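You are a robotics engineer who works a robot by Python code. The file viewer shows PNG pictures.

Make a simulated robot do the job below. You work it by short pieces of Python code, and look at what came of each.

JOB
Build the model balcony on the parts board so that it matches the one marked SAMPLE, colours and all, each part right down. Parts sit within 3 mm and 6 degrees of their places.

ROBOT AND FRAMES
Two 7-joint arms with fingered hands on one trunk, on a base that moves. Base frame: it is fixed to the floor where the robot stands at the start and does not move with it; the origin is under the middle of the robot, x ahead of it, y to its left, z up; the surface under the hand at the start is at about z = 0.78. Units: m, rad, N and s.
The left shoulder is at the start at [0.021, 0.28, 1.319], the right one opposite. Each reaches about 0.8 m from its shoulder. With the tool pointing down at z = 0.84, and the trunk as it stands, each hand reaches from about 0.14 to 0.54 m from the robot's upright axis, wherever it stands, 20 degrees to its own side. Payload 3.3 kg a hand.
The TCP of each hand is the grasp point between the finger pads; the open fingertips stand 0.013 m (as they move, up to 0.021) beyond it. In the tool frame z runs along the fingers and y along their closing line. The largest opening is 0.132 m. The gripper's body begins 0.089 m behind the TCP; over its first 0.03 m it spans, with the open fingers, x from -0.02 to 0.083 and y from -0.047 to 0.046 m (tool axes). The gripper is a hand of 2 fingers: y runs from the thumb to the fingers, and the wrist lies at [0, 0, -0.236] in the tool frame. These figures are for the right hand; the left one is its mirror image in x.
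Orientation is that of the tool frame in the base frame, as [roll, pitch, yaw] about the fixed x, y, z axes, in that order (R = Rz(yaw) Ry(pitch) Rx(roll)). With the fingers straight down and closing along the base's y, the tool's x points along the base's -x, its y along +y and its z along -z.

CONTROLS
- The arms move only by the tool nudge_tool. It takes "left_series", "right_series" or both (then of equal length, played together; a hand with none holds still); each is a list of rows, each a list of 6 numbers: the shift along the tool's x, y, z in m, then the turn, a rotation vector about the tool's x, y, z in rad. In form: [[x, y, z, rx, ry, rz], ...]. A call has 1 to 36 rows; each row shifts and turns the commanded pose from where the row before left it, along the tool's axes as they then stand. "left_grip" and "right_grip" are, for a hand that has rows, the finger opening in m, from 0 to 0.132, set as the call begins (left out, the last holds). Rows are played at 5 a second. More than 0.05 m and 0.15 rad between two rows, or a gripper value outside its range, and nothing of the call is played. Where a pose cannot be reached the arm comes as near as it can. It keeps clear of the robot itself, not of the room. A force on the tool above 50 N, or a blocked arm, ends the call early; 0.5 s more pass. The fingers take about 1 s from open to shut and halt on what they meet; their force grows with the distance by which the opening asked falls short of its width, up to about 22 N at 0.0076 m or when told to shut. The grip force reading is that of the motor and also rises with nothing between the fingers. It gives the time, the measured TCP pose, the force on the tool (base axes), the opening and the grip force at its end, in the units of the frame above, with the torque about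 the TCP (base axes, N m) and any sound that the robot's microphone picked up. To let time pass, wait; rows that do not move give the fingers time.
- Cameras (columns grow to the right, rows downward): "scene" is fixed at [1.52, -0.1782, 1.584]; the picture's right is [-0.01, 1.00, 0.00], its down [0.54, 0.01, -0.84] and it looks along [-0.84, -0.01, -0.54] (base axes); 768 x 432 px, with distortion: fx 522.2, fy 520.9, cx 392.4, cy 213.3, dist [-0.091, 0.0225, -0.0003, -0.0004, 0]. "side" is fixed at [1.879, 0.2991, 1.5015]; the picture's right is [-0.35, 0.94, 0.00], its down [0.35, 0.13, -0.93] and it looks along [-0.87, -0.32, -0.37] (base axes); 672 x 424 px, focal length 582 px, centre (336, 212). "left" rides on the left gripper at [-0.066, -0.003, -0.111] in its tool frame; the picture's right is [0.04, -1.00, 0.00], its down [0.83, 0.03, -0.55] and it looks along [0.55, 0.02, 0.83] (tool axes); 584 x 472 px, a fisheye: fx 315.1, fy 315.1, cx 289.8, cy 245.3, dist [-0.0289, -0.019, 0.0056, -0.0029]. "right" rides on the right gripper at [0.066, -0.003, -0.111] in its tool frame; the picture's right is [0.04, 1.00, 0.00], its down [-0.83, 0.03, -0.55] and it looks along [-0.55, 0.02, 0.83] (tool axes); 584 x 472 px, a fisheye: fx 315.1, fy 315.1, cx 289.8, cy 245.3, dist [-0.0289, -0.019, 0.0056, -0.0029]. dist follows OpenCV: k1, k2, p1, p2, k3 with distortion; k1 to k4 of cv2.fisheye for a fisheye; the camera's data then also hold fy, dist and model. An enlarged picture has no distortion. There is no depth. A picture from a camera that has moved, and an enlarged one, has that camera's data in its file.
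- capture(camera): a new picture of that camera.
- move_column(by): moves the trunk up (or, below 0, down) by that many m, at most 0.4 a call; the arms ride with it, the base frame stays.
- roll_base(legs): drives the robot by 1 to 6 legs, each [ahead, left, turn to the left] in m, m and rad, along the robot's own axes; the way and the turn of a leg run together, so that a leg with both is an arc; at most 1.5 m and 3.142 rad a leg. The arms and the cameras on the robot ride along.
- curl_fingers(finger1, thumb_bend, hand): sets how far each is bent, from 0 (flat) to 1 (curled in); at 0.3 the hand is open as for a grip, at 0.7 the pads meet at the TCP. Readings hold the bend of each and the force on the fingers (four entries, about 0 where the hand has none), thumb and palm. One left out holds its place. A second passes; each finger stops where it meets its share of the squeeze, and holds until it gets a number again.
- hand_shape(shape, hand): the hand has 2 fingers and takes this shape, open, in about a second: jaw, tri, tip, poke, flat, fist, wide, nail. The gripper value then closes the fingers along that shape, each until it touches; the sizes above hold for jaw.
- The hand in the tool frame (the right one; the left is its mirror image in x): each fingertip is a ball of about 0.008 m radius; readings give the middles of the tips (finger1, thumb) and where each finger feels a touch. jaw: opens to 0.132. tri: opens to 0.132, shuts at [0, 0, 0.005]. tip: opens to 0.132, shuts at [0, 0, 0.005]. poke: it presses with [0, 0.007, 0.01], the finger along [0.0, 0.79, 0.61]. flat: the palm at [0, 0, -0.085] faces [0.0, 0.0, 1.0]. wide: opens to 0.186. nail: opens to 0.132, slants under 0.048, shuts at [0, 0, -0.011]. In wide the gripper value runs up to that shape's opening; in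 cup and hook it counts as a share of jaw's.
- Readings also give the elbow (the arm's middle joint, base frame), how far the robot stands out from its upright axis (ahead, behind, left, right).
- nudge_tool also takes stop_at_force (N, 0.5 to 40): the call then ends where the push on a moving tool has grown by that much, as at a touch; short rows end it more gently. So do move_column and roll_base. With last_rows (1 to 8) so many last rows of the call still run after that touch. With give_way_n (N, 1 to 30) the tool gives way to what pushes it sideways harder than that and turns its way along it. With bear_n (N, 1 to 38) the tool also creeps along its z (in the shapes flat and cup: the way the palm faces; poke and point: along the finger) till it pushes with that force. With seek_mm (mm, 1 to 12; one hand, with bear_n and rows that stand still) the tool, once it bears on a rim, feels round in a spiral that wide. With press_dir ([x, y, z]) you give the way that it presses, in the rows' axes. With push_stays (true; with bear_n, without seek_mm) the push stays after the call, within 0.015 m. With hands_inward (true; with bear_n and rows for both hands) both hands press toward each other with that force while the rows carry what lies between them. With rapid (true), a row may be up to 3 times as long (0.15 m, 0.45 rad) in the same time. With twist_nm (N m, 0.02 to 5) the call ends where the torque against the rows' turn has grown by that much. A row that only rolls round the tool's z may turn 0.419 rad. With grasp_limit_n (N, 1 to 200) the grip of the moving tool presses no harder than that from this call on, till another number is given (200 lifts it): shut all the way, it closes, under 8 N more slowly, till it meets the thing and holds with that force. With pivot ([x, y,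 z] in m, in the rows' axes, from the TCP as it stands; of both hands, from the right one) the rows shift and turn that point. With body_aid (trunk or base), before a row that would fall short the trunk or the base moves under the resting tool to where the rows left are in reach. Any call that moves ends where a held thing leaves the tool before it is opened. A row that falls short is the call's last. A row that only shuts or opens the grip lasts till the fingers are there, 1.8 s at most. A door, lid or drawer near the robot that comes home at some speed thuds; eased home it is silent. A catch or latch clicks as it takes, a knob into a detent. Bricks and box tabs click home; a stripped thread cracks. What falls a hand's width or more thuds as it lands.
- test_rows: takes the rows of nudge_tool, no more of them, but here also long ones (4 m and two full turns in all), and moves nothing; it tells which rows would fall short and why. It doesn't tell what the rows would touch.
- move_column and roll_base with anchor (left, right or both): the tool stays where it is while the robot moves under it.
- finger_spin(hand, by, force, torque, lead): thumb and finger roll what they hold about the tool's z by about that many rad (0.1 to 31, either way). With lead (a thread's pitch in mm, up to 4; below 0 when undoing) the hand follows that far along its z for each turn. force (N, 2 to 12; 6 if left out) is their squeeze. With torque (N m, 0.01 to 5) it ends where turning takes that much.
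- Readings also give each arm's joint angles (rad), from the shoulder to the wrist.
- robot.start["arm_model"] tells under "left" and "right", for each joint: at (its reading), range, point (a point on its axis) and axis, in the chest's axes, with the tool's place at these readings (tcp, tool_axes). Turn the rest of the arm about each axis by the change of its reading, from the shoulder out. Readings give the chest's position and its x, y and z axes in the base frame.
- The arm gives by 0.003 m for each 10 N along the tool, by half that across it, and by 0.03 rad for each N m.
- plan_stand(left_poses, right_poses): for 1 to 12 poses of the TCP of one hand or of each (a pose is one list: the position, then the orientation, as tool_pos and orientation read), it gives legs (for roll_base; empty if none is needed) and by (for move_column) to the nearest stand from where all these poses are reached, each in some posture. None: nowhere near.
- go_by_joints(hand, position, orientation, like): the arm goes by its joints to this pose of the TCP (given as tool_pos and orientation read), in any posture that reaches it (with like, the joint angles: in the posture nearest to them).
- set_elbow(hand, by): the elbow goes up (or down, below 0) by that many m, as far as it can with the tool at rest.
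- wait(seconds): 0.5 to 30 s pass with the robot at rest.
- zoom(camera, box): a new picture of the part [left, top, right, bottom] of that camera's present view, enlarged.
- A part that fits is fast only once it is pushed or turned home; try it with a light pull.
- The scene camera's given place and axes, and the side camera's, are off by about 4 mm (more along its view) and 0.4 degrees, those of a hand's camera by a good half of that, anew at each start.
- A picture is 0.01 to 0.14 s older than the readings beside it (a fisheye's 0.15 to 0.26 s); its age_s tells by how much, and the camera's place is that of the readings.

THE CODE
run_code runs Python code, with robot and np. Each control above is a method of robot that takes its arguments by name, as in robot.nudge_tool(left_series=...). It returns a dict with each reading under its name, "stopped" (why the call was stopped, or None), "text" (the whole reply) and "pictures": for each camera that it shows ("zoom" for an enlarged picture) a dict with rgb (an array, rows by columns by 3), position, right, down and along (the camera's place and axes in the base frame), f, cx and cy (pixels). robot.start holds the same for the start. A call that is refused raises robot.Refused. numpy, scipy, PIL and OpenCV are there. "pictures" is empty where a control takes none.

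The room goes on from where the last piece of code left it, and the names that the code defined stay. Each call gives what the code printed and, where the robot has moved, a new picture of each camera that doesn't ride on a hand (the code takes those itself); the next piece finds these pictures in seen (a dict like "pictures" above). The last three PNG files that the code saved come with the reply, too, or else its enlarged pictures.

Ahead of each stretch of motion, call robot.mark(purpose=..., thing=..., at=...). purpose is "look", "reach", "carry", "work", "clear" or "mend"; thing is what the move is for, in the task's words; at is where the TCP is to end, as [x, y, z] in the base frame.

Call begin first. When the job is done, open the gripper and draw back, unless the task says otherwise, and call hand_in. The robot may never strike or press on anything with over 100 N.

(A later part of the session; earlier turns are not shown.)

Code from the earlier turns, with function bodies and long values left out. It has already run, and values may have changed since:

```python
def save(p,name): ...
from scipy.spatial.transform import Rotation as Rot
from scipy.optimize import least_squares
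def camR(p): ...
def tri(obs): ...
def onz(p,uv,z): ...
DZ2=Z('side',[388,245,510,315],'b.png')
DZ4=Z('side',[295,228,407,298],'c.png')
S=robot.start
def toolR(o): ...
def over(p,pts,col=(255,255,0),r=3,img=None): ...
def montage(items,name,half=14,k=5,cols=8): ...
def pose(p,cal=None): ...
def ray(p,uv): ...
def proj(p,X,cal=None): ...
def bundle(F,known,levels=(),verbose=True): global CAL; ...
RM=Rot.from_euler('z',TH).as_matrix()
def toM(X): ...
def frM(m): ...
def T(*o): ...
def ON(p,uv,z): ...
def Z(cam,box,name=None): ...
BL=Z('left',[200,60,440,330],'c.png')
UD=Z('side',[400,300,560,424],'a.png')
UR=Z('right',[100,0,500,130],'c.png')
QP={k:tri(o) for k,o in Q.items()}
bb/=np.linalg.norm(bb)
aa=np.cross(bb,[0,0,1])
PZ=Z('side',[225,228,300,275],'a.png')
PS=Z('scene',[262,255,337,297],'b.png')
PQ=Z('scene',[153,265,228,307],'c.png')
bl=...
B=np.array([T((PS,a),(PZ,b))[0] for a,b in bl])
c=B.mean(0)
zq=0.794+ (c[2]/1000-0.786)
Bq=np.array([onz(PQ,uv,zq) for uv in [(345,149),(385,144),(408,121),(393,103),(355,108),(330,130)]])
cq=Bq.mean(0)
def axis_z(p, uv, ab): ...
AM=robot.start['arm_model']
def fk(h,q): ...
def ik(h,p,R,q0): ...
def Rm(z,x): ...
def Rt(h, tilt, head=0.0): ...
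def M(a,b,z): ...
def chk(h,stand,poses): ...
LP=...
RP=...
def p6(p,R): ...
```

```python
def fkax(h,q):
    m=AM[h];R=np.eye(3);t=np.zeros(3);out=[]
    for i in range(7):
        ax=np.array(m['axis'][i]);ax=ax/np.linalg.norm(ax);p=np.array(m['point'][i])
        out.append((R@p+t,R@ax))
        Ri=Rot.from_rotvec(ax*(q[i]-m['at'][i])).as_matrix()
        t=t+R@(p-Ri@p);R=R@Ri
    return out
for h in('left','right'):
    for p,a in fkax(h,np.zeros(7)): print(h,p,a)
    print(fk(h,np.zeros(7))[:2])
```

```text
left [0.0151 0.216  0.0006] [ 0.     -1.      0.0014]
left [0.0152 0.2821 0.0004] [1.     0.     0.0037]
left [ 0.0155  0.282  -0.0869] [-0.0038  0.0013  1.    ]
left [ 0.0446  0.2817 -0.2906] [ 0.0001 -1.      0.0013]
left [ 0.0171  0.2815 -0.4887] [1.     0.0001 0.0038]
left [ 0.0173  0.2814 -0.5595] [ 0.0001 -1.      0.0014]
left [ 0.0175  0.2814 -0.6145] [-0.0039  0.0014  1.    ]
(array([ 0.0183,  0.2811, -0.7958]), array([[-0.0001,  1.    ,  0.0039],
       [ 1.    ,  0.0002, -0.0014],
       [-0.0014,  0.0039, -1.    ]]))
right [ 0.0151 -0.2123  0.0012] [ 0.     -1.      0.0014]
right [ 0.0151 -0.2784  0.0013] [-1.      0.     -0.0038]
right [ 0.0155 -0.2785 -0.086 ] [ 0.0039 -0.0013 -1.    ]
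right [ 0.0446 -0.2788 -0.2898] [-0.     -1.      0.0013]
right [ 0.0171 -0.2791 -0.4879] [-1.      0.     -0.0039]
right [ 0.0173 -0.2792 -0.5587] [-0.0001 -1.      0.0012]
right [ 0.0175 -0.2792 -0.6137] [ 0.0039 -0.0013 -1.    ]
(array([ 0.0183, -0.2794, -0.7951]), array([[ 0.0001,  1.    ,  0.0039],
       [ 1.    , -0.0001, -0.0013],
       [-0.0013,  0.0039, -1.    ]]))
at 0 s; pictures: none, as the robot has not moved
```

```python
import time
KM={}
for h in('left','right'):
    ax=fkax(h,np.zeros(7));t0,R0_,_=fk(h,np.zeros(7));lo,hi=np.array(AM[h]['range']).T
    KM[h]=(np.array([p for p,a in ax]),np.array([a for p,a in ax]),t0,R0_,lo,hi)
def fkb(h,Qs):
    Pz,Az,t0,R0_,lo,hi=KM[h];n=len(Qs);R=np.tile(np.eye(3),(n,1,1));t=np.zeros((n,3));ps=[];as_=[]
    for i in range(7):
        ps.append(R@Pz[i]+t);as_.append(R@Az[i])
        a=Az[i];K=np.array([[0,-a[2],a[1]],[a[2],0,-a[0]],[-a[1],a[0],0]])
        Ri=np.eye(3)+np.sin(Qs[:,i])[:,None,None]*K+(1-np.cos(Qs[:,i]))[:,None,None]*(K@K)
        t=t+np.einsum('nij,nj->ni',R,Pz[i]-Ri@Pz[i]);R=R@Ri
    return R@t0+t,R@R0_,np.stack(ps,1),np.stack(as_,1)
def ikb(h,Ps,Rs,Q0,it=50):
    lo,hi=KM[h][4:];Qs=Q0.copy()
    for k in range(it):
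        p,R,ps,as_=fkb(h,Qs)
        e=np.concatenate([Ps-p,0.3*Rot.from_matrix(Rs@R.transpose(0,2,1)).as_rotvec()],1)
        J=np.concatenate([np.cross(as_,p[:,None]-ps),0.3*as_],2).transpose(0,2,1)
        Ji=J.transpose(0,2,1)@np.linalg.inv(J@J.transpose(0,2,1)+2e-4*np.eye(6))
        g=np.exp(-(Qs-lo)/0.2)-np.exp(-(hi-Qs)/0.2)
        N=np.eye(7)-Ji@J
        dq=np.einsum('nij,nj->ni',Ji,e)+(0.25 if k<it-8 else 0)*np.einsum('nij,nj->ni',N,g)
        dq*=np.minimum(1,0.4/np.maximum(1e-9,np.abs(dq).max(1)))[:,None]
        Qs=np.clip(Qs+dq,lo,hi)
    p,R,ps,as_=fkb(h,Qs)
    err=np.linalg.norm(Ps-p,axis=1)+0.3*np.linalg.norm(Rot.from_matrix(Rs@R.transpose(0,2,1)).as_rotvec(),axis=1)
    return Qs,err,np.minimum(Qs-lo,hi-Qs).min(1),ps[:,3]
def standT(st):
    a,b,hd,zs=st;Rc=RM@Rot.from_euler('z',hd,degrees=True).as_matrix();return M(a,b,zs)+Rc@[0.005,0,0],Rc
def evalst(h,st,poses,show=False):
    C,Rc=standT(st);seeds=np.array([[1.8,0.5,-1.9,1.6,-1.0,0.0,j] for j in(-2.2,0,2.2)]+[[0.8,0.4,-0.8,1.6,0,-0.5,j] for j in(-2.2,0,2.2)])
    ns=len(seeds);Ps=np.repeat([Rc.T@(p-C) for n,p,R in poses],ns,0);Rs=np.repeat([Rc.T@R for n,p,R in poses],ns,0)
    Qs,err,mg,el=ikb(h,Ps,Rs,np.tile(seeds,(len(poses),1)))
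    sc=np.where(err<1e-3,mg,-err*10).reshape(-1,ns);i=sc.argmax(1)
    if show:
        for k,(n,p,R) in enumerate(poses): print(f'{n:9s} {sc[k,i[k]]:.2f}',np.round(Qs[k*ns+i[k]],2),np.round(toM(Rc@el[k*ns+i[k]]+C)*1000))
    return sc.max(1)
def leftposes(phi=10,hd=0):
    return [('doorpick',M(12,490,804),Rt('left',phi,180)),('doorhi',M(67,0,1130),Rt('left',-90+phi,180)),('doorlo',M(67,0,1015),Rt('left',-90+phi,180)),
('blue',M(2,395,835),Rt('left',20,hd)),('H2',M(0,-45,915),Rt('left',20,hd)),
('post1',M(122,185,900),Rt('left',20,hd)),('H1',M(0,-90,975),Rt('left',20,hd)),('H5',M(0,90,975),Rt('left',20,hd)),
('rail',M(-73,320,803),Rt('left',-15,-90)),('railhi',M(0,0,1030),Rt('left',-15,-90)),('raillo',M(0,0,930),Rt('left',-15,-90)),
('roof',M(124,410,845),Rt('left',15)),('roofhi',M(35,0,1080),Rt('left',15))]
t=time.time();out=[]
for hd in (10,0,-10,-20):
    ext=157*np.cos(np.radians(hd))+150*abs(np.sin(np.radians(hd)))+100
    for b in (-130,-80,-30,20):
        for zs in (1120,1190,1260):
            for phi in (0,15):
                st=(-133-ext,b,hd,zs);s=evalst('left',st,leftposes(phi,-10));out.append((s.min(),np.round(st),phi,np.round(s,2)))
out.sort(key=lambda o:-o[0])
for o in out[:14]: print(o[1],o[2],o[3])
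print(time.time()-t)
```

```text
[-390. -130.    0. 1260.] 0 [0.45 0.24 0.49 0.75 0.41 0.55 0.32 0.32 0.33 0.23 0.22 0.65 0.42]
[-414.  -80.  -10. 1260.] 0 [0.43 0.19 0.36 0.78 0.39 0.51 0.33 0.26 0.3  0.27 0.27 0.62 0.4 ]
[-414. -130.  -10. 1260.] 0 [0.52 0.14 0.48 0.85 0.39 0.53 0.41 0.2  0.33 0.29 0.29 0.64 0.37]
[-432.  -30.  -20. 1260.] 0 [0.35 0.13 0.27 0.58 0.37 0.46 0.36 0.2  0.27 0.27 0.28 0.63 0.37]
[-432.  -80.  -20. 1260.] 0 [0.35 0.16 0.38 0.7  0.37 0.48 0.39 0.11 0.31 0.27 0.29 0.66 0.34]
[-414.  -30.  -10. 1260.] 0 [0.25 0.1  0.24 0.65 0.31 0.49 0.18 0.35 0.28 0.09 0.09 0.6  0.4 ]
[-390.  -80.    0. 1260.] 0 [0.52 0.17 0.35 0.73 0.3  0.53 0.17 0.38 0.3  0.06 0.05 0.59 0.41]
[-390. -130.    0. 1190.] 0 [0.43 0.05 0.35 0.55 0.43 0.46 0.35 0.29 0.22 0.2  0.23 0.48 0.4 ]
[-432.   20.  -20. 1260.] 0 [0.4  0.04 0.16 0.48 0.34 0.45 0.21 0.32 0.26 0.14 0.15 0.6  0.38]
[-414.  -80.  -10. 1190.] 15 [0.25 0.02 0.03 0.63 0.41 0.41 0.35 0.23 0.18 0.24 0.28 0.45 0.37]
[-432. -130.  -20. 1260.] 0 [0.56 0.02 0.38 0.81 0.35 0.5  0.38 0.07 0.38 0.26 0.28 0.68 0.3 ]
[-432.  -80.  -20. 1190.] 15 [0.25 0.02 0.04 0.58 0.38 0.33 0.4  0.08 0.26 0.24 0.28 0.4  0.31]
[-414. -130.  -10. 1190.] 0 [0.29 0.01 0.25 0.78 0.41 0.4  0.43 0.17 0.19 0.26 0.3  0.45 0.34]
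[-432.  -80.  -20. 1190.] 0 [0.43 0.01 0.27 0.58 0.38 0.33 0.4  0.08 0.26 0.24 0.28 0.4  0.31]
5.58003306388855
at 0 s; pictures: none, as the robot has not moved
```

```python
def rightposes(phi=0,hd=0):
    return [('doorpick',M(12,490,804),Rt('right',phi,180)),('doorhi',M(67,0,1130),Rt('right',-90+phi,180)),('doorlo',M(67,0,1015),Rt('right',-90+phi,180)),
('blue',M(2,395,835),Rt('right',20,hd)),('H2',M(0,-45,915),Rt('right',20,hd)),
('post1',M(122,185,900),Rt('right',20,hd)),('H1',M(0,-90,975),Rt('right',20,hd)),('H5',M(0,90,975),Rt('right',20,hd)),
('rail',M(-73,320,803),Rt('right',-15,90)),('railhi',M(0,0,1030),Rt('right',-15,90)),('raillo',M(0,0,930),Rt('right',-15,90)),
('roof',M(124,410,845),Rt('right',15)),('roofhi',M(35,0,1080),Rt('right',15)),('pot',M(156,-100,815),Rt('right',0,90))]
out=[]
for hd in (18.6,30,40):
    ext=157*np.cos(np.radians(hd))+150*abs(np.sin(np.radians(hd)))+100
    for b in (350,400,450,500):
        for zs in (1190,1260,1319):
            st=(-133-ext,b,hd,zs);s=evalst('right',st,rightposes());out.append((s.min(),np.round(st),np.round(s,2)))
out.sort(key=lambda o:-o[0])
for o in out[:6]: print(o[1],o[2])
out=[]
for hd in (10,0,-10):
    ext=157*np.cos(np.radians(hd))+150*abs(np.sin(np.radians(hd)))+100
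    for b in (-160,-130,-100,-70):
        for zs in (1230,1260,1290,1319):
            st=(-133-ext,b,hd,zs);s=evalst('left',st,leftposes(0,-10));out.append((s.min(),np.round(st),np.round(s,2)))
out.sort(key=lambda o:-o[0])
for o in out[:10]: print(o[1],o[2])
evalst('left',(-390,-110,0,1260),leftposes(0,-10),True)
for st in ((-430,110,18.6,1260),(-430,60,18.6,1260),(-430,110,18.6,1220)):
  evalst('right',st,RP,True)
```

```text
[-444.  350.   30. 1319.] [0.16 0.1  0.28 0.45 0.39 0.49 0.39 0.05 0.31 0.31 0.34 0.54 0.26 0.2 ]
[-450.  450.   40. 1190.] [0.39 0.15 0.33 0.16 0.14 0.37 0.   0.02 0.21 0.42 0.4  0.31 0.04 0.39]
[-444.  400.   30. 1260.] [ 0.42  0.06  0.22  0.32  0.41  0.37  0.32 -0.01  0.31  0.34  0.42  0.42  0.32  0.35]
[-450.  350.   40. 1319.] [ 0.47  0.11  0.12  0.38  0.38  0.51  0.36 -0.18  0.34  0.21  0.38  0.47  0.19  0.46]
[-450.  400.   40. 1319.] [ 0.49  0.25  0.14  0.4   0.53  0.58  0.4   0.05  0.34  0.3   0.46  0.49  0.21 -0.2 ]
[-444.  400.   30. 1319.] [ 0.35  0.21  0.21  0.43  0.51  0.55  0.44  0.1   0.32  0.38  0.51  0.49  0.37 -0.28]
[-414. -100.  -10. 1290.] [0.56 0.29 0.44 0.91 0.39 0.58 0.39 0.27 0.38 0.3  0.28 0.68 0.39]
[-414. -100.  -10. 1319.] [0.47 0.35 0.45 0.99 0.39 0.64 0.38 0.32 0.45 0.29 0.27 0.71 0.39]
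[-414.  -70.  -10. 1290.] [0.57 0.23 0.36 0.83 0.38 0.56 0.3  0.31 0.35 0.24 0.23 0.67 0.4 ]
[-414.  -70.  -10. 1319.] [0.6  0.28 0.36 0.91 0.38 0.62 0.3  0.36 0.41 0.24 0.22 0.72 0.4 ]
[-390. -130.    0. 1260.] [0.45 0.24 0.49 0.75 0.41 0.55 0.32 0.32 0.33 0.23 0.22 0.65 0.42]
[-414. -100.  -10. 1260.] [0.51 0.22 0.42 0.83 0.39 0.52 0.39 0.23 0.31 0.3  0.29 0.63 0.39]
[-414. -130.  -10. 1290.] [0.43 0.21 0.51 0.94 0.39 0.59 0.4  0.24 0.41 0.3  0.29 0.63 0.38]
[-390. -130.    0. 1230.] [0.51 0.18 0.46 0.68 0.42 0.51 0.33 0.3  0.28 0.22 0.23 0.56 0.42]
[-414.  -70.  -10. 1260.] [0.39 0.17 0.34 0.75 0.38 0.51 0.3  0.27 0.29 0.24 0.24 0.62 0.4 ]
[-414. -100.  -10. 1230.] [0.34 0.15 0.39 0.76 0.4  0.46 0.4  0.21 0.24 0.28 0.29 0.55 0.38]
doorpick  0.52 [ 0.81  0.45  0.49  0.56  0.6  -1.43  0.32] [-167.  310. 1101.]
doorhi    0.24 [ 0.09 -0.16 -0.93  2.22  1.1  -0.44  0.83] [-327.  102.  980.]
doorlo    0.43 [-0.    0.03 -0.95  1.9   0.98 -0.19  1.33] [-353.  158.  969.]
blue      0.74 [ 1.21  1.3  -1.73  1.57 -0.72 -0.11  0.04] [-273.  445. 1220.]
H2        0.39 [ 1.76 -0.01 -2.06  1.81 -1.07 -0.27  1.62] [ -82.  145. 1303.]
post1     0.54 [ 1.61  0.64 -1.98  1.48 -0.92 -0.15  0.66] [-121.  326. 1260.]
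H1        0.26 [ 1.94 -0.14 -2.    1.75 -1.08 -0.06  1.7 ] [-101.  106. 1354.]
H5        0.34 [ 1.97  0.49 -2.1   2.17 -1.06 -0.23  1.44] [-117.  286. 1352.]
rail      0.32 [ 1.44  0.84 -2.13  1.75 -1.15 -0.35 -0.65] [-162.  374. 1219.]
railhi    0.16 [ 2.14 -0.24 -2.24  1.41 -1.17  0.68 -0.07] [-128.   82. 1397.]
raillo    0.16 [ 1.84 -0.24 -2.23  1.31 -1.21  0.42 -0.08] [ -98.   80. 1318.]
roof      0.61 [ 0.74  0.39  0.47  0.82 -0.55 -1.39 -1.62] [-173.  295. 1083.]
roofhi    0.43 [ 2.26  0.1  -2.08  1.75 -1.04  0.34  1.63] [-136.  176. 1436.]
pot       0.46 [ 0.86  0.06  0.13  0.67  0.93 -1.5   2.41] [ -89.  -92. 1093.]
pot       0.55 [ 1.4   0.61 -2.01  0.95 -0.91  0.18 -0.01] [ -40. -205. 1209.]
ring      0.39 [ 1.49  0.83 -2.07  2.1  -1.07 -0.46  1.4 ] [ -57. -268. 1231.]
ring      0.46 [ 1.42  0.98 -1.97  2.05 -0.99 -0.33  0.13] [ -78. -305. 1224.]
pot       0.48 [ 0.93  0.23 -0.02  0.51 -0.94 -1.38 -2.06] [ -69. -182. 1115.]
pot       0.54 [ 1.41  0.48 -2.02  0.9  -0.92  0.19  0.07] [ -36. -218. 1206.]
ring      0.39 [ 1.52  0.62 -2.1   2.04 -1.07 -0.42  1.56] [ -38. -260. 1235.]
ring      0.48 [ 1.47  0.78 -2.02  2.01 -0.98 -0.32  0.29] [ -52. -304. 1227.]
pot       0.38 [ 1.51  0.44 -2.16  0.77 -1.09  0.39 -0.81] [ -31. -158. 1191.]
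pot       0.50 [ 1.52  0.66 -2.04  1.08 -0.97  0.19  0.05] [ -39. -218. 1198.]
ring      0.30 [ 1.65  0.84 -2.12  2.21 -1.13 -0.37  1.51] [ -56. -269. 1225.]
ring      0.36 [ 1.54  1.01 -1.94  2.15 -1.1  -0.26  0.23] [ -80. -311. 1206.]
at 0 s; pictures: none, as the robot has not moved
```

```python
def toolpose(r,h): return np.array(r[h+'_tool_pos']),toolR(r[h+'_orientation'])
def mkrows(start,poses):
    p0,R0=start;rows=[]
    for p,R in poses:
        rows.append([float(v) for v in list(R0.T@(p-p0))+list(Rot.from_matrix(R0.T@R).as_rotvec())]);p0,R0=p,R
    return rows
C0=np.array(S['chest position']);Rc0=np.eye(3)
def virt(st,p,R):
    C,Rc=standT(st);return Rc.T@(p-C)+C0,Rc.T@R
def vtest(h,seq):
    rows=mkrows(toolpose(S,h),[virt(st,p,R) for st,p,R in seq])
    try: print(robot.test_rows(**{h+'_series':rows})['text'])
    except robot.Refused as e: print('refused',e)
S1=(-390,150,0,1220);S2=(-400,-90,-5,1220)
for zs in (1200,1250):
    S1=(-390,150,0,zs);S2=(-400,-90,-5,zs);print('----',zs)
    vtest('right',[(S1,M(150,-150,1000),Rt('right',12,45)),(S1,M(156,-100,815),Rt('right',12,45)),(S1,M(140,-170,850),Rt('right',12,45)),(S1,M(-42,-170,870),Rt('right',12,7)),(S1,M(-42,-85,835),Rt('right',12,7))])
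    vtest('left',[(S1,M(30,490,900),Rt('left',20,180)),(S1,M(12,490,804),Rt('left',20,180)),(S1,M(12,490,900),Rt('left',20,180)),(S1,M(50,300,1140),Rt('left',-70,180)),(S2,M(67,0,1130),Rt('left',-70,180)),(S2,M(67,0,1015),Rt('left',-70,180))])
```

```text
---- 1200
every row is in reach
right fingertips at the last pose, as now bent (base frame): [[0.339, -0.161, 0.95], [0.357, -0.308, 0.95]]
left hand would fall short: row 4, 6 (row 4: the arm would meet the robot's body; short by 0.007 m and 0.035 rad; another posture of the arm reaches the last pose; with body_aid the robot looks for a place from which the rows are in reach)
left fingertips at the last pose, as now bent (base frame): [[0.455, 0.204, 1.133], [0.468, 0.056, 1.133]]
---- 1250
every row is in reach
right fingertips at the last pose, as now bent (base frame): [[0.339, -0.161, 0.9], [0.357, -0.308, 0.9]]
left hand would fall short: row 4, 5, 6 (row 4: the arm would meet the robot's body; short by 0.019 m and 0.087 rad; another posture of the arm reaches the last pose; with body_aid the robot looks for a place from which the rows are in reach)
left fingertips at the last pose, as now bent (base frame): [[0.455, 0.204, 1.083], [0.468, 0.056, 1.083]]
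at 0 s; pictures: scene, side
```

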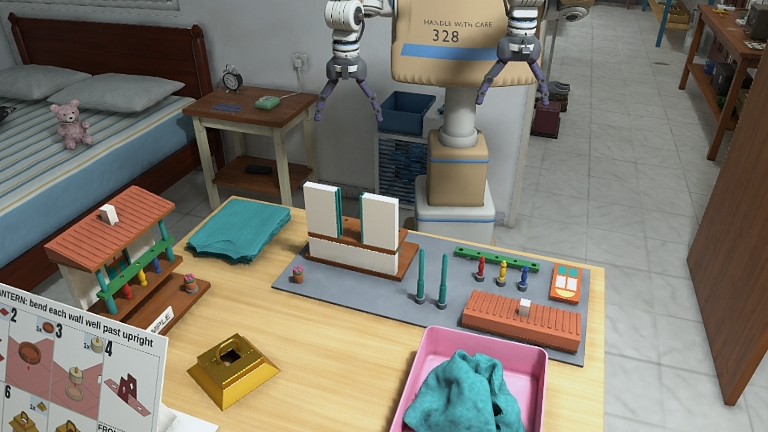

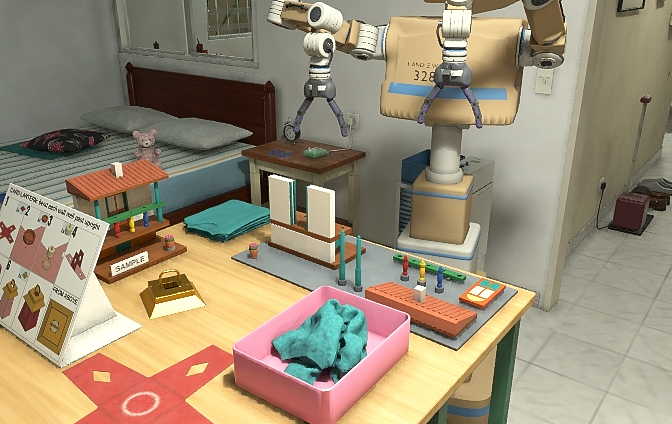

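```python
def vt(h,seq):
    rows=mkrows(toolpose(S,h),[virt(st,p,R) for st,p,R in seq])
    try: return robot.test_rows(**{h+'_series':rows})['text'].split('\n')[0][:150]
    except robot.Refused as e: return 'refused '+str(e)
for zs in (1180,1240):
  for phi in (20,30):
    S1=(-390,170,0,zs)
    for S2 in ((-400,-90,-5,zs),(-400,-150,0,zs),(-450,-90,-5,zs),(-450,-150,-5,zs),(-430,-60,-15,zs)):
        print(zs,phi,S2,vt('left',[(S1,M(30,490,900),Rt('left',phi,180)),(S1,M(12,490,804),Rt('left',phi,180)),(S1,M(12,490,900),Rt('left',phi,180)),(S2,M(67,80,1060),Rt('left',-45+phi,180)),(S2,M(67,0,1130),Rt('left',-90+phi,180)),(S2,M(67,0,1070),Rt('left',-90+phi,180)),(S2,M(67,0,1012),Rt('left',-90+phi,180))]))
```

```text
1180 20 (-400, -90, -5, 1180) left hand would fall short: row 6, 7 (row 6: the arm would meet the robot's body; short by 0.039 m and 0.0 rad; another posture of the arm reaches the
1180 20 (-400, -150, 0, 1180) left hand would fall short: row 6, 7 (row 6: the arm would meet the robot's body; short by 0.01 m and 0.0 rad; another posture of the arm reaches the 
1180 20 (-450, -90, -5, 1180) left hand would fall short: row 7 (row 7: the arm would meet the robot's body; short by 0.036 m and 0.0 rad; another posture of the arm reaches the la
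1180 20 (-450, -150, -5, 1180) every row is in reach
1180 20 (-430, -60, -15, 1180) left hand would fall short: row 6, 7 (row 6: the arm would meet the robot's body; short by 0.027 m and 0.0 rad; another posture of the arm reaches the
1180 30 (-400, -90, -5, 1180) left hand would fall short: row 1, 2, 3 (row 1: joint 3, 5 at its end (1 is at the shoulder); short by 0.076 m and 0.14 rad; another posture of the ar
1180 30 (-400, -150, 0, 1180) left hand would fall short: row 1, 2, 3 (row 1: joint 3, 5 at its end (1 is at the shoulder); short by 0.076 m and 0.14 rad; another posture of the ar
1180 30 (-450, -90, -5, 1180) left hand would fall short: row 1, 2, 3, 4 (row 1: joint 3, 5 at its end (1 is at the shoulder); short by 0.076 m and 0.14 rad; another posture of the
1180 30 (-450, -150, -5, 1180) left hand would fall short: row 1, 2, 3, 4 (row 1: joint 3, 5 at its end (1 is at the shoulder); short by 0.076 m and 0.14 rad; another posture of the
1180 30 (-430, -60, -15, 1180) left hand would fall short: row 1, 2, 3 (row 1: joint 3, 5 at its end (1 is at the shoulder); short by 0.076 m and 0.14 rad; the last pose is in reach
1240 20 (-400, -90, -5, 1240) left hand would fall short: row 5, 6, 7 (row 5: the arm would meet the robot's body; short by 0.015 m and 0.105 rad; another posture of the arm reache
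1240 20 (-400, -150, 0, 1240) left hand would fall short: row 6, 7 (row 6: the arm would meet the robot's body; short by 0.056 m and 0.017 rad; another posture of the arm reaches t
1240 20 (-450, -90, -5, 1240) left hand would fall short: row 6, 7 (row 6: the arm would meet the robot's body; short by 0.034 m and 0.0 rad; the last pose is in reach with the tru
1240 20 (-450, -150, -5, 1240) left hand would fall short: row 7 (row 7: joint 3, 5 at its end (1 is at the shoulder); short by 0.04 m and 0.017 rad; another posture of the arm reac
1240 20 (-430, -60, -15, 1240) left hand would fall short: row 5, 6, 7 (row 5: the arm would meet the robot's body; short by 0.009 m and 0.07 rad; another posture of the arm reaches
1240 30 (-400, -90, -5, 1240) left hand would fall short: row 1, 2, 3, 7 (row 1: joint 3, 5 at its end (1 is at the shoulder); short by 0.068 m and 0.122 rad; another posture of th
1240 30 (-400, -150, 0, 1240) left hand would fall short: row 1, 2, 3 (row 1: joint 3, 5 at its end (1 is at the shoulder); short by 0.068 m and 0.122 rad; another posture of the a
1240 30 (-450, -90, -5, 1240) left hand would fall short: row 1, 2, 3 (row 1: joint 3, 5 at its end (1 is at the shoulder); short by 0.068 m and 0.122 rad; another posture of the a
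1240 30 (-450, -150, -5, 1240) left hand would fall short: row 1, 2, 3 (row 1: joint 3, 5 at its end (1 is at the shoulder); short by 0.068 m and 0.122 rad; another posture of the a
1240 30 (-430, -60, -15, 1240) left hand would fall short: row 1, 2, 3, 7 (row 1: joint 3, 5 at its end (1 is at the shoulder); short by 0.068 m and 0.122 rad; another posture of th
at 0 s; pictures: scene, side
```

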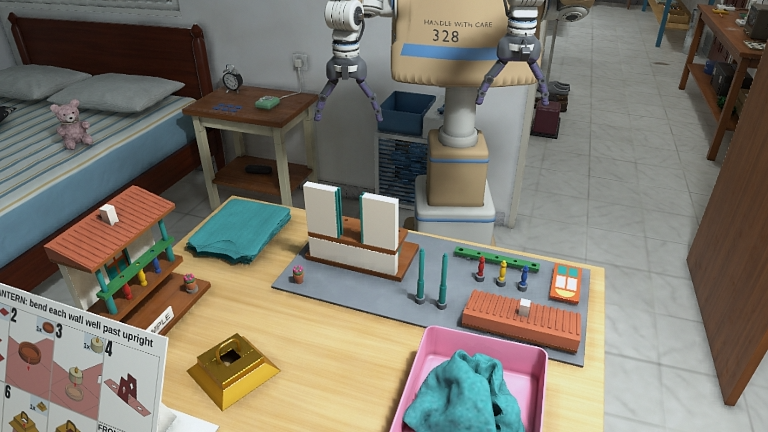

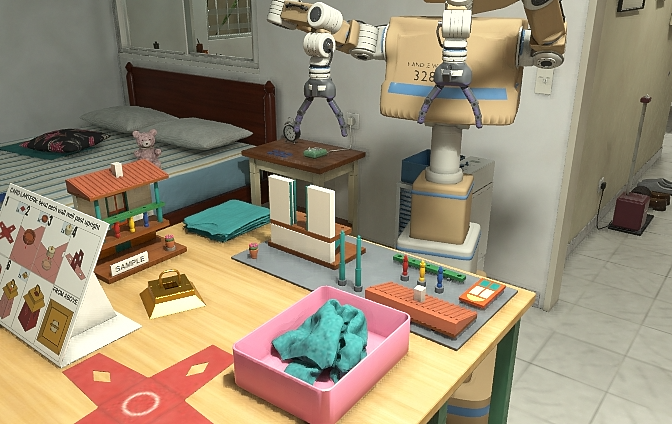

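```python
def vt(h,seq):
    rows=mkrows(toolpose(S,h),[virt(st,p,R) for st,p,R in seq])
    try: return robot.test_rows(**{h+'_series':rows})['text'].split('\n')[0][:210].replace('hand would fall short','')
    except robot.Refused as e: return 'refused '+str(e)
for zs in (1180,1240):
  for phi in (15,25):
    S1=(-390,170,0,zs)
    for S2 in ((-400,-90,-5,zs),(-400,-150,0,zs),(-450,-90,-5,zs),(-450,-150,-5,zs)):
        print(zs,phi,S2,vt('left',[(S1,M(0,400,1050),Rt('left',0,90)),(S1,M(30,490,900),Rt('left',-phi,0)),(S1,M(12,490,804),Rt('left',-phi,0)),(S1,M(12,490,900),Rt('left',-phi,0)),(S2,M(67,80,1060),Rt('left',45-phi,0)),(S2,M(67,0,1130),Rt('left',90-phi,0)),(S2,M(67,0,1070),Rt('left',90-phi,0)),(S2,M(67,0,1012),Rt('left',90-phi,0))]))
```

```text
1180 15 (-400, -90, -5, 1180) left : row 1, 2, 3, 4, 5, 6, 7, 8 (row 1: joint 3, 7 at its end (1 is at the shoulder); short by 0.022 m and 0.209 rad; another posture of the arm reaches the last pose; with body_aid the r
1180 15 (-400, -150, 0, 1180) left : row 1, 2, 3, 4, 5, 6, 7, 8 (row 1: joint 3, 7 at its end (1 is at the shoulder); short by 0.022 m and 0.209 rad; another posture of the arm reaches the last pose; with body_aid the r
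1180 15 (-450, -90, -5, 1180) left : row 1, 2, 3, 4, 5, 6, 7, 8 (row 1: joint 3, 7 at its end (1 is at the shoulder); short by 0.022 m and 0.209 rad; another posture of the arm reaches the last pose; with body_aid the r
1180 15 (-450, -150, -5, 1180) left : row 1, 2, 3, 4, 5, 6, 7, 8 (row 1: joint 3, 7 at its end (1 is at the shoulder); short by 0.022 m and 0.209 rad; another posture of the arm reaches the last pose; with body_aid the r
1180 25 (-400, -90, -5, 1180) left : row 1, 2, 3, 4, 5, 6, 7, 8 (row 1: joint 3, 7 at its end (1 is at the shoulder); short by 0.022 m and 0.209 rad; another posture of the arm reaches the last pose; with body_aid the r
1180 25 (-400, -150, 0, 1180) left : row 1, 2, 3, 4, 5, 6, 7, 8 (row 1: joint 3, 7 at its end (1 is at the shoulder); short by 0.022 m and 0.209 rad; another posture of the arm reaches the last pose; with body_aid the r
1180 25 (-450, -90, -5, 1180) left : row 1, 2, 3, 4, 5, 6, 7, 8 (row 1: joint 3, 7 at its end (1 is at the shoulder); short by 0.022 m and 0.209 rad; another posture of the arm reaches the last pose; with body_aid the r
1180 25 (-450, -150, -5, 1180) left : row 1, 2, 3, 4, 5, 6, 7, 8 (row 1: joint 3, 7 at its end (1 is at the shoulder); short by 0.022 m and 0.209 rad; another posture of the arm reaches the last pose; with body_aid the r
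1240 15 (-400, -90, -5, 1240) left : row 1, 2, 3, 4, 5, 6, 7, 8 (row 1: joint 3, 7 at its end (1 is at the shoulder); short by 0.019 m and 0.175 rad; another posture of the arm reaches the last pose; with body_aid the r
1240 15 (-400, -150, 0, 1240) left : row 1, 2, 3, 4, 5, 6, 7, 8 (row 1: joint 3, 7 at its end (1 is at the shoulder); short by 0.019 m and 0.175 rad; another posture of the arm reaches the last pose; with body_aid the r
1240 15 (-450, -90, -5, 1240) left : row 1, 2, 3, 4, 5, 6, 7, 8 (row 1: joint 3, 7 at its end (1 is at the shoulder); short by 0.019 m and 0.175 rad; another posture of the arm reaches the last pose; with body_aid the r
1240 15 (-450, -150, -5, 1240) left : row 1, 2, 3, 4, 5, 6, 7, 8 (row 1: joint 3, 7 at its end (1 is at the shoulder); short by 0.019 m and 0.175 rad; another posture of the arm reaches the last pose; with body_aid the r
1240 25 (-400, -90, -5, 1240) left : row 1, 2, 3, 4, 5, 6, 7, 8 (row 1: joint 3, 7 at its end (1 is at the shoulder); short by 0.019 m and 0.175 rad; another posture of the arm reaches the last pose; with body_aid the r
1240 25 (-400, -150, 0, 1240) left : row 1, 2, 3, 4, 5, 6, 7, 8 (row 1: joint 3, 7 at its end (1 is at the shoulder); short by 0.019 m and 0.175 rad; another posture of the arm reaches the last pose; with body_aid the r
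1240 25 (-450, -90, -5, 1240) left : row 1, 2, 3, 4, 5, 6, 7, 8 (row 1: joint 3, 7 at its end (1 is at the shoulder); short by 0.019 m and 0.175 rad; another posture of the arm reaches the last pose; with body_aid the r
1240 25 (-450, -150, -5, 1240) left : row 1, 2, 3, 4, 5, 6, 7, 8 (row 1: joint 3, 7 at its end (1 is at the shoulder); short by 0.019 m and 0.175 rad; another posture of the arm reaches the last pose; with body_aid the r
at 0 s; pictures: scene, side
```

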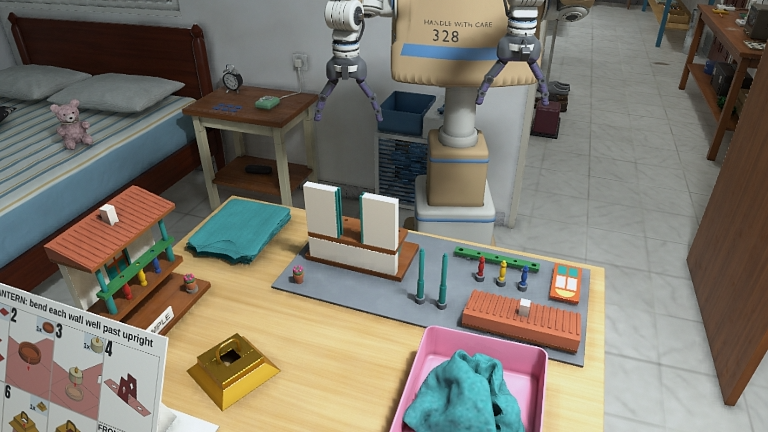

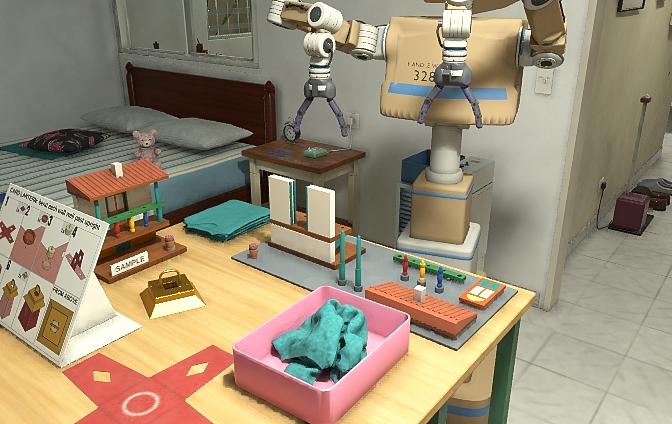

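```python
for zs in (1180,1240):
  for phi in (15,25):
    S1=(-390,170,0,zs)
    for S2 in ((-400,-90,-5,zs),(-400,-150,0,zs),(-450,-90,-5,zs),(-450,-150,-5,zs)):
        print(zs,phi,S2,vt('left',[(S1,M(0,400,1050),Rt('left',0,-90)),(S1,M(30,490,900),Rt('left',-phi,0)),(S1,M(12,490,804),Rt('left',-phi,0)),(S1,M(12,490,900),Rt('left',-phi,0)),(S2,M(67,80,1060),Rt('left',45-phi,0)),(S2,M(67,0,1130),Rt('left',90-phi,0)),(S2,M(67,0,1070),Rt('left',90-phi,0)),(S2,M(67,0,1012),Rt('left',90-phi,0))])[:150])
```

```text
1180 15 (-400, -90, -5, 1180) left : row 6, 7, 8 (row 6: the arm would meet the robot's body; short by 0.007 m and 0.052 rad; another posture of the arm reaches the last pose; with
1180 15 (-400, -150, 0, 1180) left : row 7, 8 (row 7: the arm would meet the robot's body; short by 0.049 m and 0.0 rad; another posture of the arm reaches the last pose; with body
1180 15 (-450, -90, -5, 1180) left : row 7, 8 (row 7: the arm would meet the robot's body; short by 0.04 m and 0.0 rad; another posture of the arm reaches the last pose; with body_
1180 15 (-450, -150, -5, 1180) left : row 7, 8 (row 7: the arm would meet the robot's body; short by 0.006 m and 0.0 rad; another posture of the arm reaches the last pose; with body
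1180 25 (-400, -90, -5, 1180) left : row 2, 3, 8 (row 2: joint 3, 5 at its end (1 is at the shoulder); short by 0.026 m and 0.227 rad; another posture of the arm reaches the last p
1180 25 (-400, -150, 0, 1180) left : row 2, 3, 8 (row 2: joint 3, 5 at its end (1 is at the shoulder); short by 0.026 m and 0.227 rad; another posture of the arm reaches the last p
1180 25 (-450, -90, -5, 1180) left : row 2, 3 (row 2: joint 3, 5 at its end (1 is at the shoulder); short by 0.026 m and 0.227 rad; another posture of the arm reaches the last pose
1180 25 (-450, -150, -5, 1180) left : row 2, 3 (row 2: joint 3, 5 at its end (1 is at the shoulder); short by 0.026 m and 0.227 rad; another posture of the arm reaches the last pose
1240 15 (-400, -90, -5, 1240) left : row 6, 7, 8 (row 6: the arm would meet the robot's body; short by 0.026 m and 0.209 rad; another posture of the arm reaches the last pose; with
1240 15 (-400, -150, 0, 1240) left : row 6, 7, 8 (row 6: the arm would meet the robot's body; short by 0.014 m and 0.105 rad; another posture of the arm reaches the last pose; with
1240 15 (-450, -90, -5, 1240) left : row 6, 7, 8 (row 6: the arm would meet the robot's body; short by 0.009 m and 0.07 rad; another posture of the arm reaches the last pose; with 
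1240 15 (-450, -150, -5, 1240) left : row 7, 8 (row 7: the arm would meet the robot's body; short by 0.056 m and 0.017 rad; another posture of the arm reaches the last pose; with bo
1240 25 (-400, -90, -5, 1240) left : row 2, 3, 4, 7, 8 (row 2: joint 3, 5 at its end (1 is at the shoulder); short by 0.022 m and 0.192 rad; another posture of the arm reaches the 
1240 25 (-400, -150, 0, 1240) left : row 2, 3, 4, 7, 8 (row 2: joint 3, 5 at its end (1 is at the shoulder); short by 0.022 m and 0.192 rad; another posture of the arm reaches the 
1240 25 (-450, -90, -5, 1240) left : row 2, 3, 4 (row 2: joint 3, 5 at its end (1 is at the shoulder); short by 0.022 m and 0.192 rad; another posture of the arm reaches the last p
1240 25 (-450, -150, -5, 1240) left : row 2, 3, 4 (row 2: joint 3, 5 at its end (1 is at the shoulder); short by 0.022 m and 0.192 rad; another posture of the arm reaches the last p
at 0 s; pictures: scene, side
```

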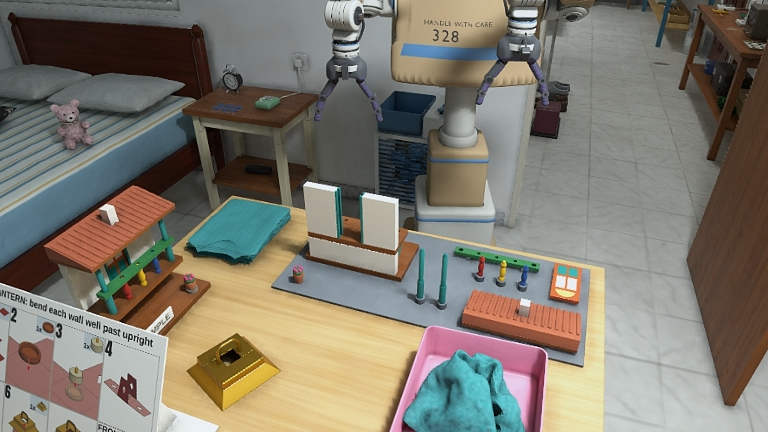

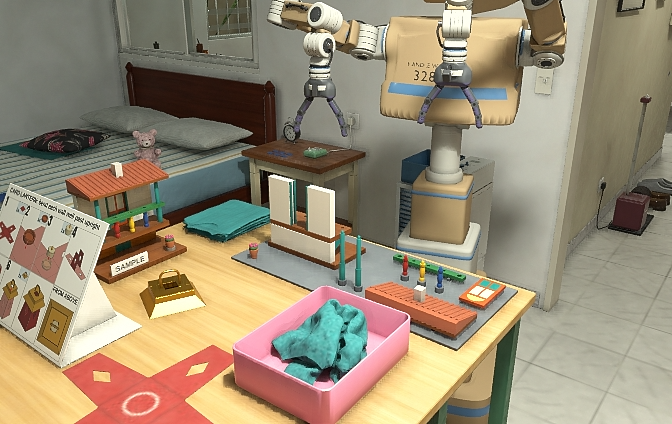

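```python
def ikfix(h,Ps,Rs,Q0,fix=2,it=40):
    lo,hi=KM[h][4:];Qs=Q0.copy()
    for k in range(it):
        p,R,ps,as_=fkb(h,Qs)
        e=np.concatenate([Ps-p,0.3*Rot.from_matrix(Rs@R.transpose(0,2,1)).as_rotvec()],1)
        J=np.concatenate([np.cross(as_,p[:,None]-ps),0.3*as_],2).transpose(0,2,1);J[:,:,fix]=0
        Ji=J.transpose(0,2,1)@np.linalg.inv(J@J.transpose(0,2,1)+1e-4*np.eye(6))
        dq=np.einsum('nij,nj->ni',Ji,e);dq*=np.minimum(1,0.4/np.maximum(1e-9,np.abs(dq).max(1)))[:,None]
        Qs=np.clip(Qs+dq,lo,hi)
    p,R,ps,as_=fkb(h,Qs)
    err=np.linalg.norm(Ps-p,axis=1)+0.3*np.linalg.norm(Rot.from_matrix(Rs@R.transpose(0,2,1)).as_rotvec(),axis=1)
    return Qs,err,np.minimum(Qs-lo,hi-Qs).min(1),ps[:,3]
rng=np.random.default_rng(0)
def manifold(h,st,p,R,q3s=np.arange(-2.4,1.7,0.3)):
    C,Rc=standT(st);lo,hi=KM[h][4:];n=16
    Q0=rng.uniform(lo*0.6,hi*0.6,(len(q3s)*n,7));Q0[:,2]=np.repeat(q3s,n);Q0[:,3]=1.3
    Qs,err,mg,el=ikfix(h,np.tile(Rc.T@(p-C),(len(Q0),1)),np.tile(Rc.T@R,(len(Q0),1,1)),Q0)
    seen_=[]
    for q,e,m,E in zip(Qs,err,mg,el):
        if e<5e-4 and not any(np.abs(q-s).max()<0.05 for s in seen_):
            seen_.append(q);print('  ',np.round(q,2),round(m,2),'elbow chest',np.round(E,2))
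S1=(-390,170,0,1240);S2=(-400,-90,-5,1240)
for n,st,p,R in (('pick',S1,M(12,490,804),Rt('left',-20,0)),('mid',S1,M(12,480,1000),Rt('left',30,0)),('hi',S2,M(67,0,1130),Rt('left',70,0)),('lo',S2,M(67,0,1012),Rt('left',70,0)),('blue',S2,M(2,395,835),Rt('left',20)),('H2',S2,M(0,-45,915),Rt('left',20)),('H1',S2,M(0,-90,975),Rt('left',20))):
    print(n);manifold('left',st,p,R)
```

```text
pick
   [ 1.41  0.15 -2.4   0.58 -1.24  0.76  0.48] 0.17 elbow chest [ 0.3   0.31 -0.07]
   [ 1.08  0.21 -0.    0.13 -1.36 -1.54 -0.42] 0.1 elbow chest [ 0.28  0.34 -0.11]
   [ 0.97  0.17  0.3   0.31 -1.36 -1.83 -0.45] 0.1 elbow chest [ 0.27  0.34 -0.14]
mid
   [ 2.28  0.79 -2.4   2.35 -0.95 -0.36  1.39] 0.16 elbow chest [0.19 0.48 0.13]
   [ 2.09  0.9  -2.1   2.35 -1.18 -0.37  1.38] 0.17 elbow chest [0.2  0.49 0.09]
   [ 1.87  0.95 -1.8   2.34 -1.36 -0.38  1.37] 0.1 elbow chest [0.2  0.5  0.05]
   [-0.78  2.43  0.6   2.35 -0.83 -0.35  1.39] 0.14 elbow chest [0.19 0.46 0.15]
   [-0.96  2.29  0.9   2.35 -1.08 -0.36  1.38] 0.17 elbow chest [0.2  0.49 0.11]
hi
   [ 1.28  0.41 -1.5   2.32  0.21 -2.01 -0.23] 0.0 elbow chest [ 0.28  0.37 -0.08]
   [ 1.05  0.36 -1.2   2.32 -0.13 -2.01 -0.2 ] 0.0 elbow chest [ 0.27  0.36 -0.13]
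lo
   [ 1.61  0.18 -2.4   2.15  0.71 -1.87  0.16] 0.13 elbow chest [ 0.31  0.32 -0.01]
   [ 1.44  0.33 -2.1   2.17  0.25 -1.85  0.29] 0.15 elbow chest [ 0.29  0.35 -0.05]
   [ 1.24  0.41 -1.8   2.17 -0.17 -1.85  0.4 ] 0.16 elbow chest [ 0.28  0.37 -0.09]
   [ 1.04  0.41 -1.5   2.16 -0.56 -1.86  0.51] 0.14 elbow chest [ 0.26  0.37 -0.14]
   [ 0.83  0.35 -1.2   2.14 -0.96 -1.9   0.62] 0.11 elbow chest [ 0.23  0.36 -0.18]
   [ 0.14 -0.21 -0.9   2.11  1.42 -0.63 -2.42] 0.05 elbow chest [ 0.07  0.2  -0.27]
   [ 0.64  0.21 -0.9   2.11 -1.37 -1.96  0.71] 0.05 elbow chest [ 0.2   0.32 -0.22]
blue
   [ 1.8   1.37 -2.4   1.78 -0.65 -0.22  0.4 ] 0.17 elbow chest [ 0.09  0.56 -0.  ]
   [ 1.56  1.41 -2.1   1.77 -0.72 -0.24  0.37] 0.47 elbow chest [ 0.09  0.57 -0.01]
   [ 1.31  1.43 -1.8   1.77 -0.77 -0.26  0.34] 0.7 elbow chest [ 0.08  0.57 -0.02]
   [ 1.05  1.43 -1.5   1.76 -0.81 -0.27  0.32] 0.65 elbow chest [ 0.08  0.57 -0.03]
   [ 0.79  1.42 -1.2   1.76 -0.86 -0.29  0.29] 0.61 elbow chest [ 0.07  0.57 -0.04]
   [ 0.54  1.4  -0.9   1.75 -0.91 -0.31  0.26] 0.55 elbow chest [ 0.07  0.57 -0.05]
   [ 0.32  1.35 -0.6   1.74 -0.98 -0.35  0.22] 0.48 elbow chest [ 0.06  0.56 -0.07]
   [ 0.13  1.26 -0.3   1.72 -1.1  -0.4   0.16] 0.37 elbow chest [ 0.06  0.56 -0.09]
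   [-1.06  2.39 -0.3   1.81  0.17 -0.14  0.86] 0.09 elbow chest [0.21 0.49 0.08]
   [-0.99  2.09 -0.    1.81 -0.22 -0.14  0.64] 0.16 elbow chest [0.15 0.53 0.06]
   [ 0.05  1.09 -0.    1.69 -1.3  -0.52  0.05] 0.17 elbow chest [ 0.05  0.54 -0.13]
   [-1.06  1.9   0.3   1.8  -0.47 -0.18  0.5 ] 0.09 elbow chest [0.12 0.56 0.03]
   [ 0.47 -0.05  1.2   1.77 -0.72 -1.8  -1.98] 0.21 elbow chest [ 0.16  0.29 -0.25]
   [ 0.67 -0.02  1.5   1.67 -1.38 -1.91 -1.63] 0.09 elbow chest [ 0.2   0.3  -0.23]
H2
   [ 2.09 -0.25 -2.4   1.85 -0.72 -0.04  2.08] 0.15 elbow chest [0.27 0.19 0.12]
   [ 1.86 -0.07 -2.1   1.81 -1.1  -0.16  1.93] 0.33 elbow chest [0.3  0.24 0.07]
   [ 1.63  0.03 -1.8   1.75 -1.42 -0.32  1.82] 0.04 elbow chest [0.31 0.26 0.01]
H1
   [ 2.33 -0.39 -2.4   1.77 -0.57  0.23  2.18] 0.01 elbow chest [0.22 0.15 0.17]
   [ 2.09 -0.21 -2.1   1.72 -1.02  0.1   1.99] 0.19 elbow chest [0.26 0.2  0.13]
   [ 1.84 -0.12 -1.8   1.64 -1.39 -0.08  1.85] 0.08 elbow chest [0.29 0.22 0.07]
at 0 s; pictures: none, as the robot has not moved
```

```python
def seq_door(S1,S2,phi):
    return [(S1,M(30,490,900),Rt('left',phi,180)),(S1,M(12,490,804),Rt('left',phi,180)),(S1,M(12,490,880),Rt('left',phi,180)),(S1,M(70,480,1020),Rt('left',-30+phi,180)),(S2,M(67,60,1140),Rt('left',-90+phi,180)),(S2,M(67,0,1135),Rt('left',-90+phi,180)),(S2,M(67,0,1070),Rt('left',-90+phi,180)),(S2,M(67,0,1010),Rt('left',-90+phi,180))]
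def seq_rest(S2,t=20,hd=0):
    Rp=Rt('left',t,hd)
    return [(S2,M(0,200,1050),Rt('left',0,-90)),(S2,M(2,395,900),Rp),(S2,M(2,395,835),Rp),(S2,M(0,200,950),Rp),(S2,M(0,-45,950),Rp),(S2,M(0,-45,910),Rp),(S2,M(122,235,900),Rp),(S2,M(0,100,1020),Rp),(S2,M(0,-90,1010),Rp),(S2,M(0,-90,975),Rp),(S2,M(0,90,975),Rp),(S2,M(0,90,1050),Rp),
      (S2,M(-73,320,803),Rt('left',-15,-90)),(S2,M(0,0,1030),Rt('left',-15,-90)),(S2,M(0,0,928),Rt('left',-15,-90)),(S2,M(0,0,1060),Rt('left',-15,-90)),(S2,M(124,410,845),Rt('left',25)),(S2,M(124,410,1000),Rt('left',25)),(S2,M(35,0,1090),Rt('left',25)),(S2,M(35,0,1050),Rt('left',25))]
for zs in (1180,1220):
    S1=(-390,170,0,zs)
    for S2 in ((-450,-150,-5,zs),(-470,-120,-10,zs),(-470,-160,0,zs),(-490,-120,-10,zs),(-520,-120,-5,zs)):
        print(S2,'\n   door',vt('left',seq_door(S1,S2,18))[:130],'\n   rest',vt('left',seq_rest(S2))[:130])
```

```text
(-450, -150, -5, 1180) 
   door left : row 8 (row 8: the arm would meet the robot's body; short by 0.03 m and 0.0 rad; another posture of the arm reaches the last 
   rest refused row 19 goes too far
(-470, -120, -10, 1180) 
   door left : row 8 (row 8: the arm would meet the robot's body; short by 0.023 m and 0.0 rad; another posture of the arm reaches the las 
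   rest refused row 19 goes too far
(-470, -160, 0, 1180) 
   door every row is in reach 
   rest refused row 19 goes too far
(-490, -120, -10, 1180) 
   door every row is in reach 
   rest refused row 19 goes too far
(-520, -120, -5, 1180) 
   door every row is in reach 
   rest refused row 19 goes too far
(-450, -150, -5, 1220) 
   door left : row 7, 8 (row 7: the arm would meet the robot's body; short by 0.007 m and 0.0 rad; another posture of the arm reaches the  
   rest refused row 19 goes too far
(-470, -120, -10, 1220) 
   door left : row 7, 8 (row 7: the arm would meet the robot's body; short by 0.004 m and 0.0 rad; another posture of the arm reaches the  
   rest refused row 19 goes too far
(-470, -160, 0, 1220) 
   door every row is in reach 
   rest refused row 19 goes too far
(-490, -120, -10, 1220) 
   door left : row 8 (row 8: joint 3, 5 at its end (1 is at the shoulder); short by 0.02 m and 0.0 rad; another posture of the arm reaches 
   rest refused row 19 goes too far
(-520, -120, -5, 1220) 
   door every row is in reach 
   rest refused row 19 goes too far
at 0 s; pictures: scene, side
```

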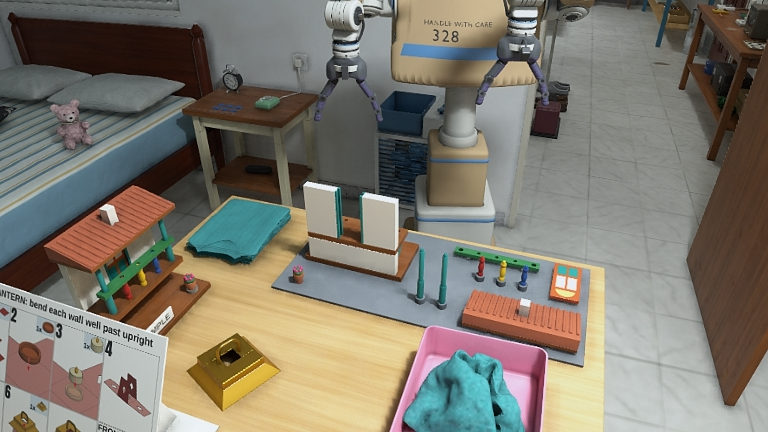

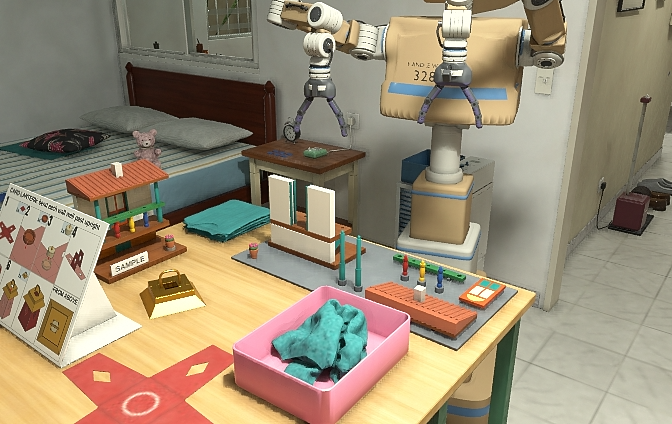

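```python
for zs in (1180,1220,1260):
    for S2 in ((-410,-140,0,zs),(-470,-160,0,zs),(-490,-160,0,zs)):
        s=seq_rest(S2)
        print(S2,'\n   pegs',vt('left',s[:12])[:130],'\n   rail/roof',vt('left',s[:1]+s[12:])[:130])
print(vt('left',seq_door((-390,170,0,1220),(-500,-160,0,1220),18)))
print(vt('left',seq_door((-390,170,0,1220),(-490,-160,0,1220),15)))
print(vt('left',seq_door((-390,170,0,1220),(-490,-160,0,1220),22)))
```

```text
(-410, -140, 0, 1180) 
   pegs every row is in reach 
   rail/roof every row is in reach
(-470, -160, 0, 1180) 
   pegs every row is in reach 
   rail/roof left : row 3, 4, 5, 6, 7 (row 3: the arm would meet the robot's body; short by 0.017 m and 0.0 rad; another posture of the arm rea
(-490, -160, 0, 1180) 
   pegs every row is in reach 
   rail/roof left : row 3, 4, 5, 6, 7, 8 (row 3: joint 3 at its end (1 is at the shoulder); short by 0.035 m and 0.0 rad; another posture of th
(-410, -140, 0, 1220) 
   pegs every row is in reach 
   rail/roof every row is in reach
(-470, -160, 0, 1220) 
   pegs every row is in reach 
   rail/roof left : row 5, 6, 7 (row 5: the arm would meet the robot's body; short by 0.033 m and 0.0 rad; another posture of the arm reaches t
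(-490, -160, 0, 1220) 
   pegs every row is in reach 
   rail/roof left : row 3, 4, 5, 6, 7 (row 3: the arm would meet the robot's body; short by 0.02 m and 0.0 rad; another posture of the arm reac
(-410, -140, 0, 1260) 
   pegs every row is in reach 
   rail/roof every row is in reach
(-470, -160, 0, 1260) 
   pegs every row is in reach 
   rail/roof left : row 6, 7 (row 6: joint 3 at its end (1 is at the shoulder); short by 0.051 m and 0.175 rad; another posture of the arm reac
(-490, -160, 0, 1260) 
   pegs every row is in reach 
   rail/roof left : row 3, 4, 5, 6, 7 (row 3: joint 3 at its end (1 is at the shoulder); short by 0.011 m and 0.0 rad; another posture of the a
every row is in reach
every row is in reach
every row is in reach
at 0 s; pictures: scene, side
```

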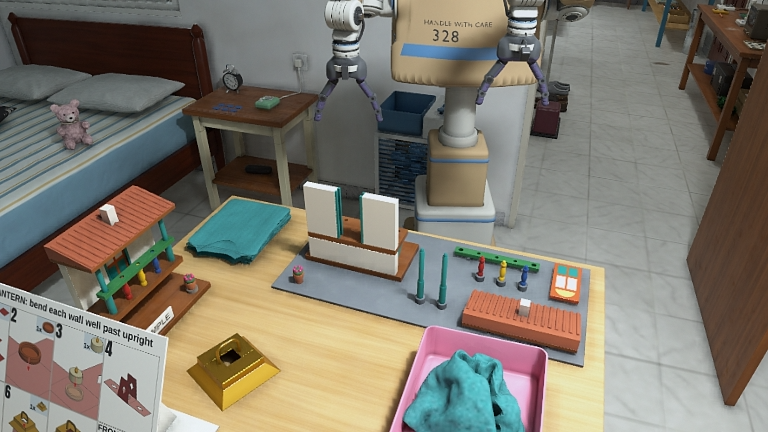

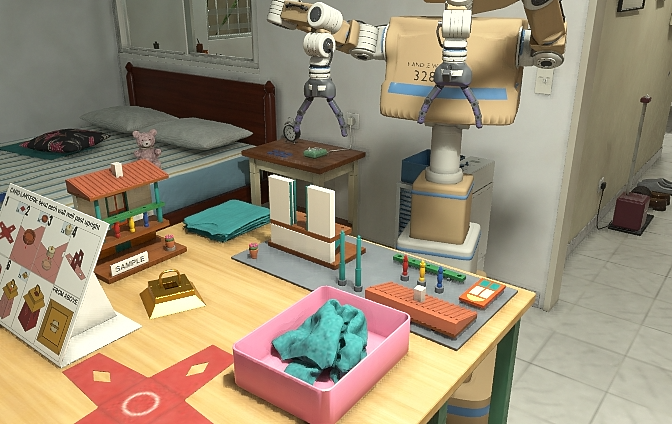

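```python
NS=Z('scene',[170,70,450,250],'a.png');ND=Z('side',[230,120,500,290],'b.png')
for st in ((-390,160),(-500,-150),(-410,-140)): print(M(st[0],st[1],0))
```

```text
[0.1588 0.0056 0.    ]
[-0.0443 -0.2531  0.    ]
[ 0.0442 -0.2723  0.    ]
at 0 s; pictures: a.png, b.png
```

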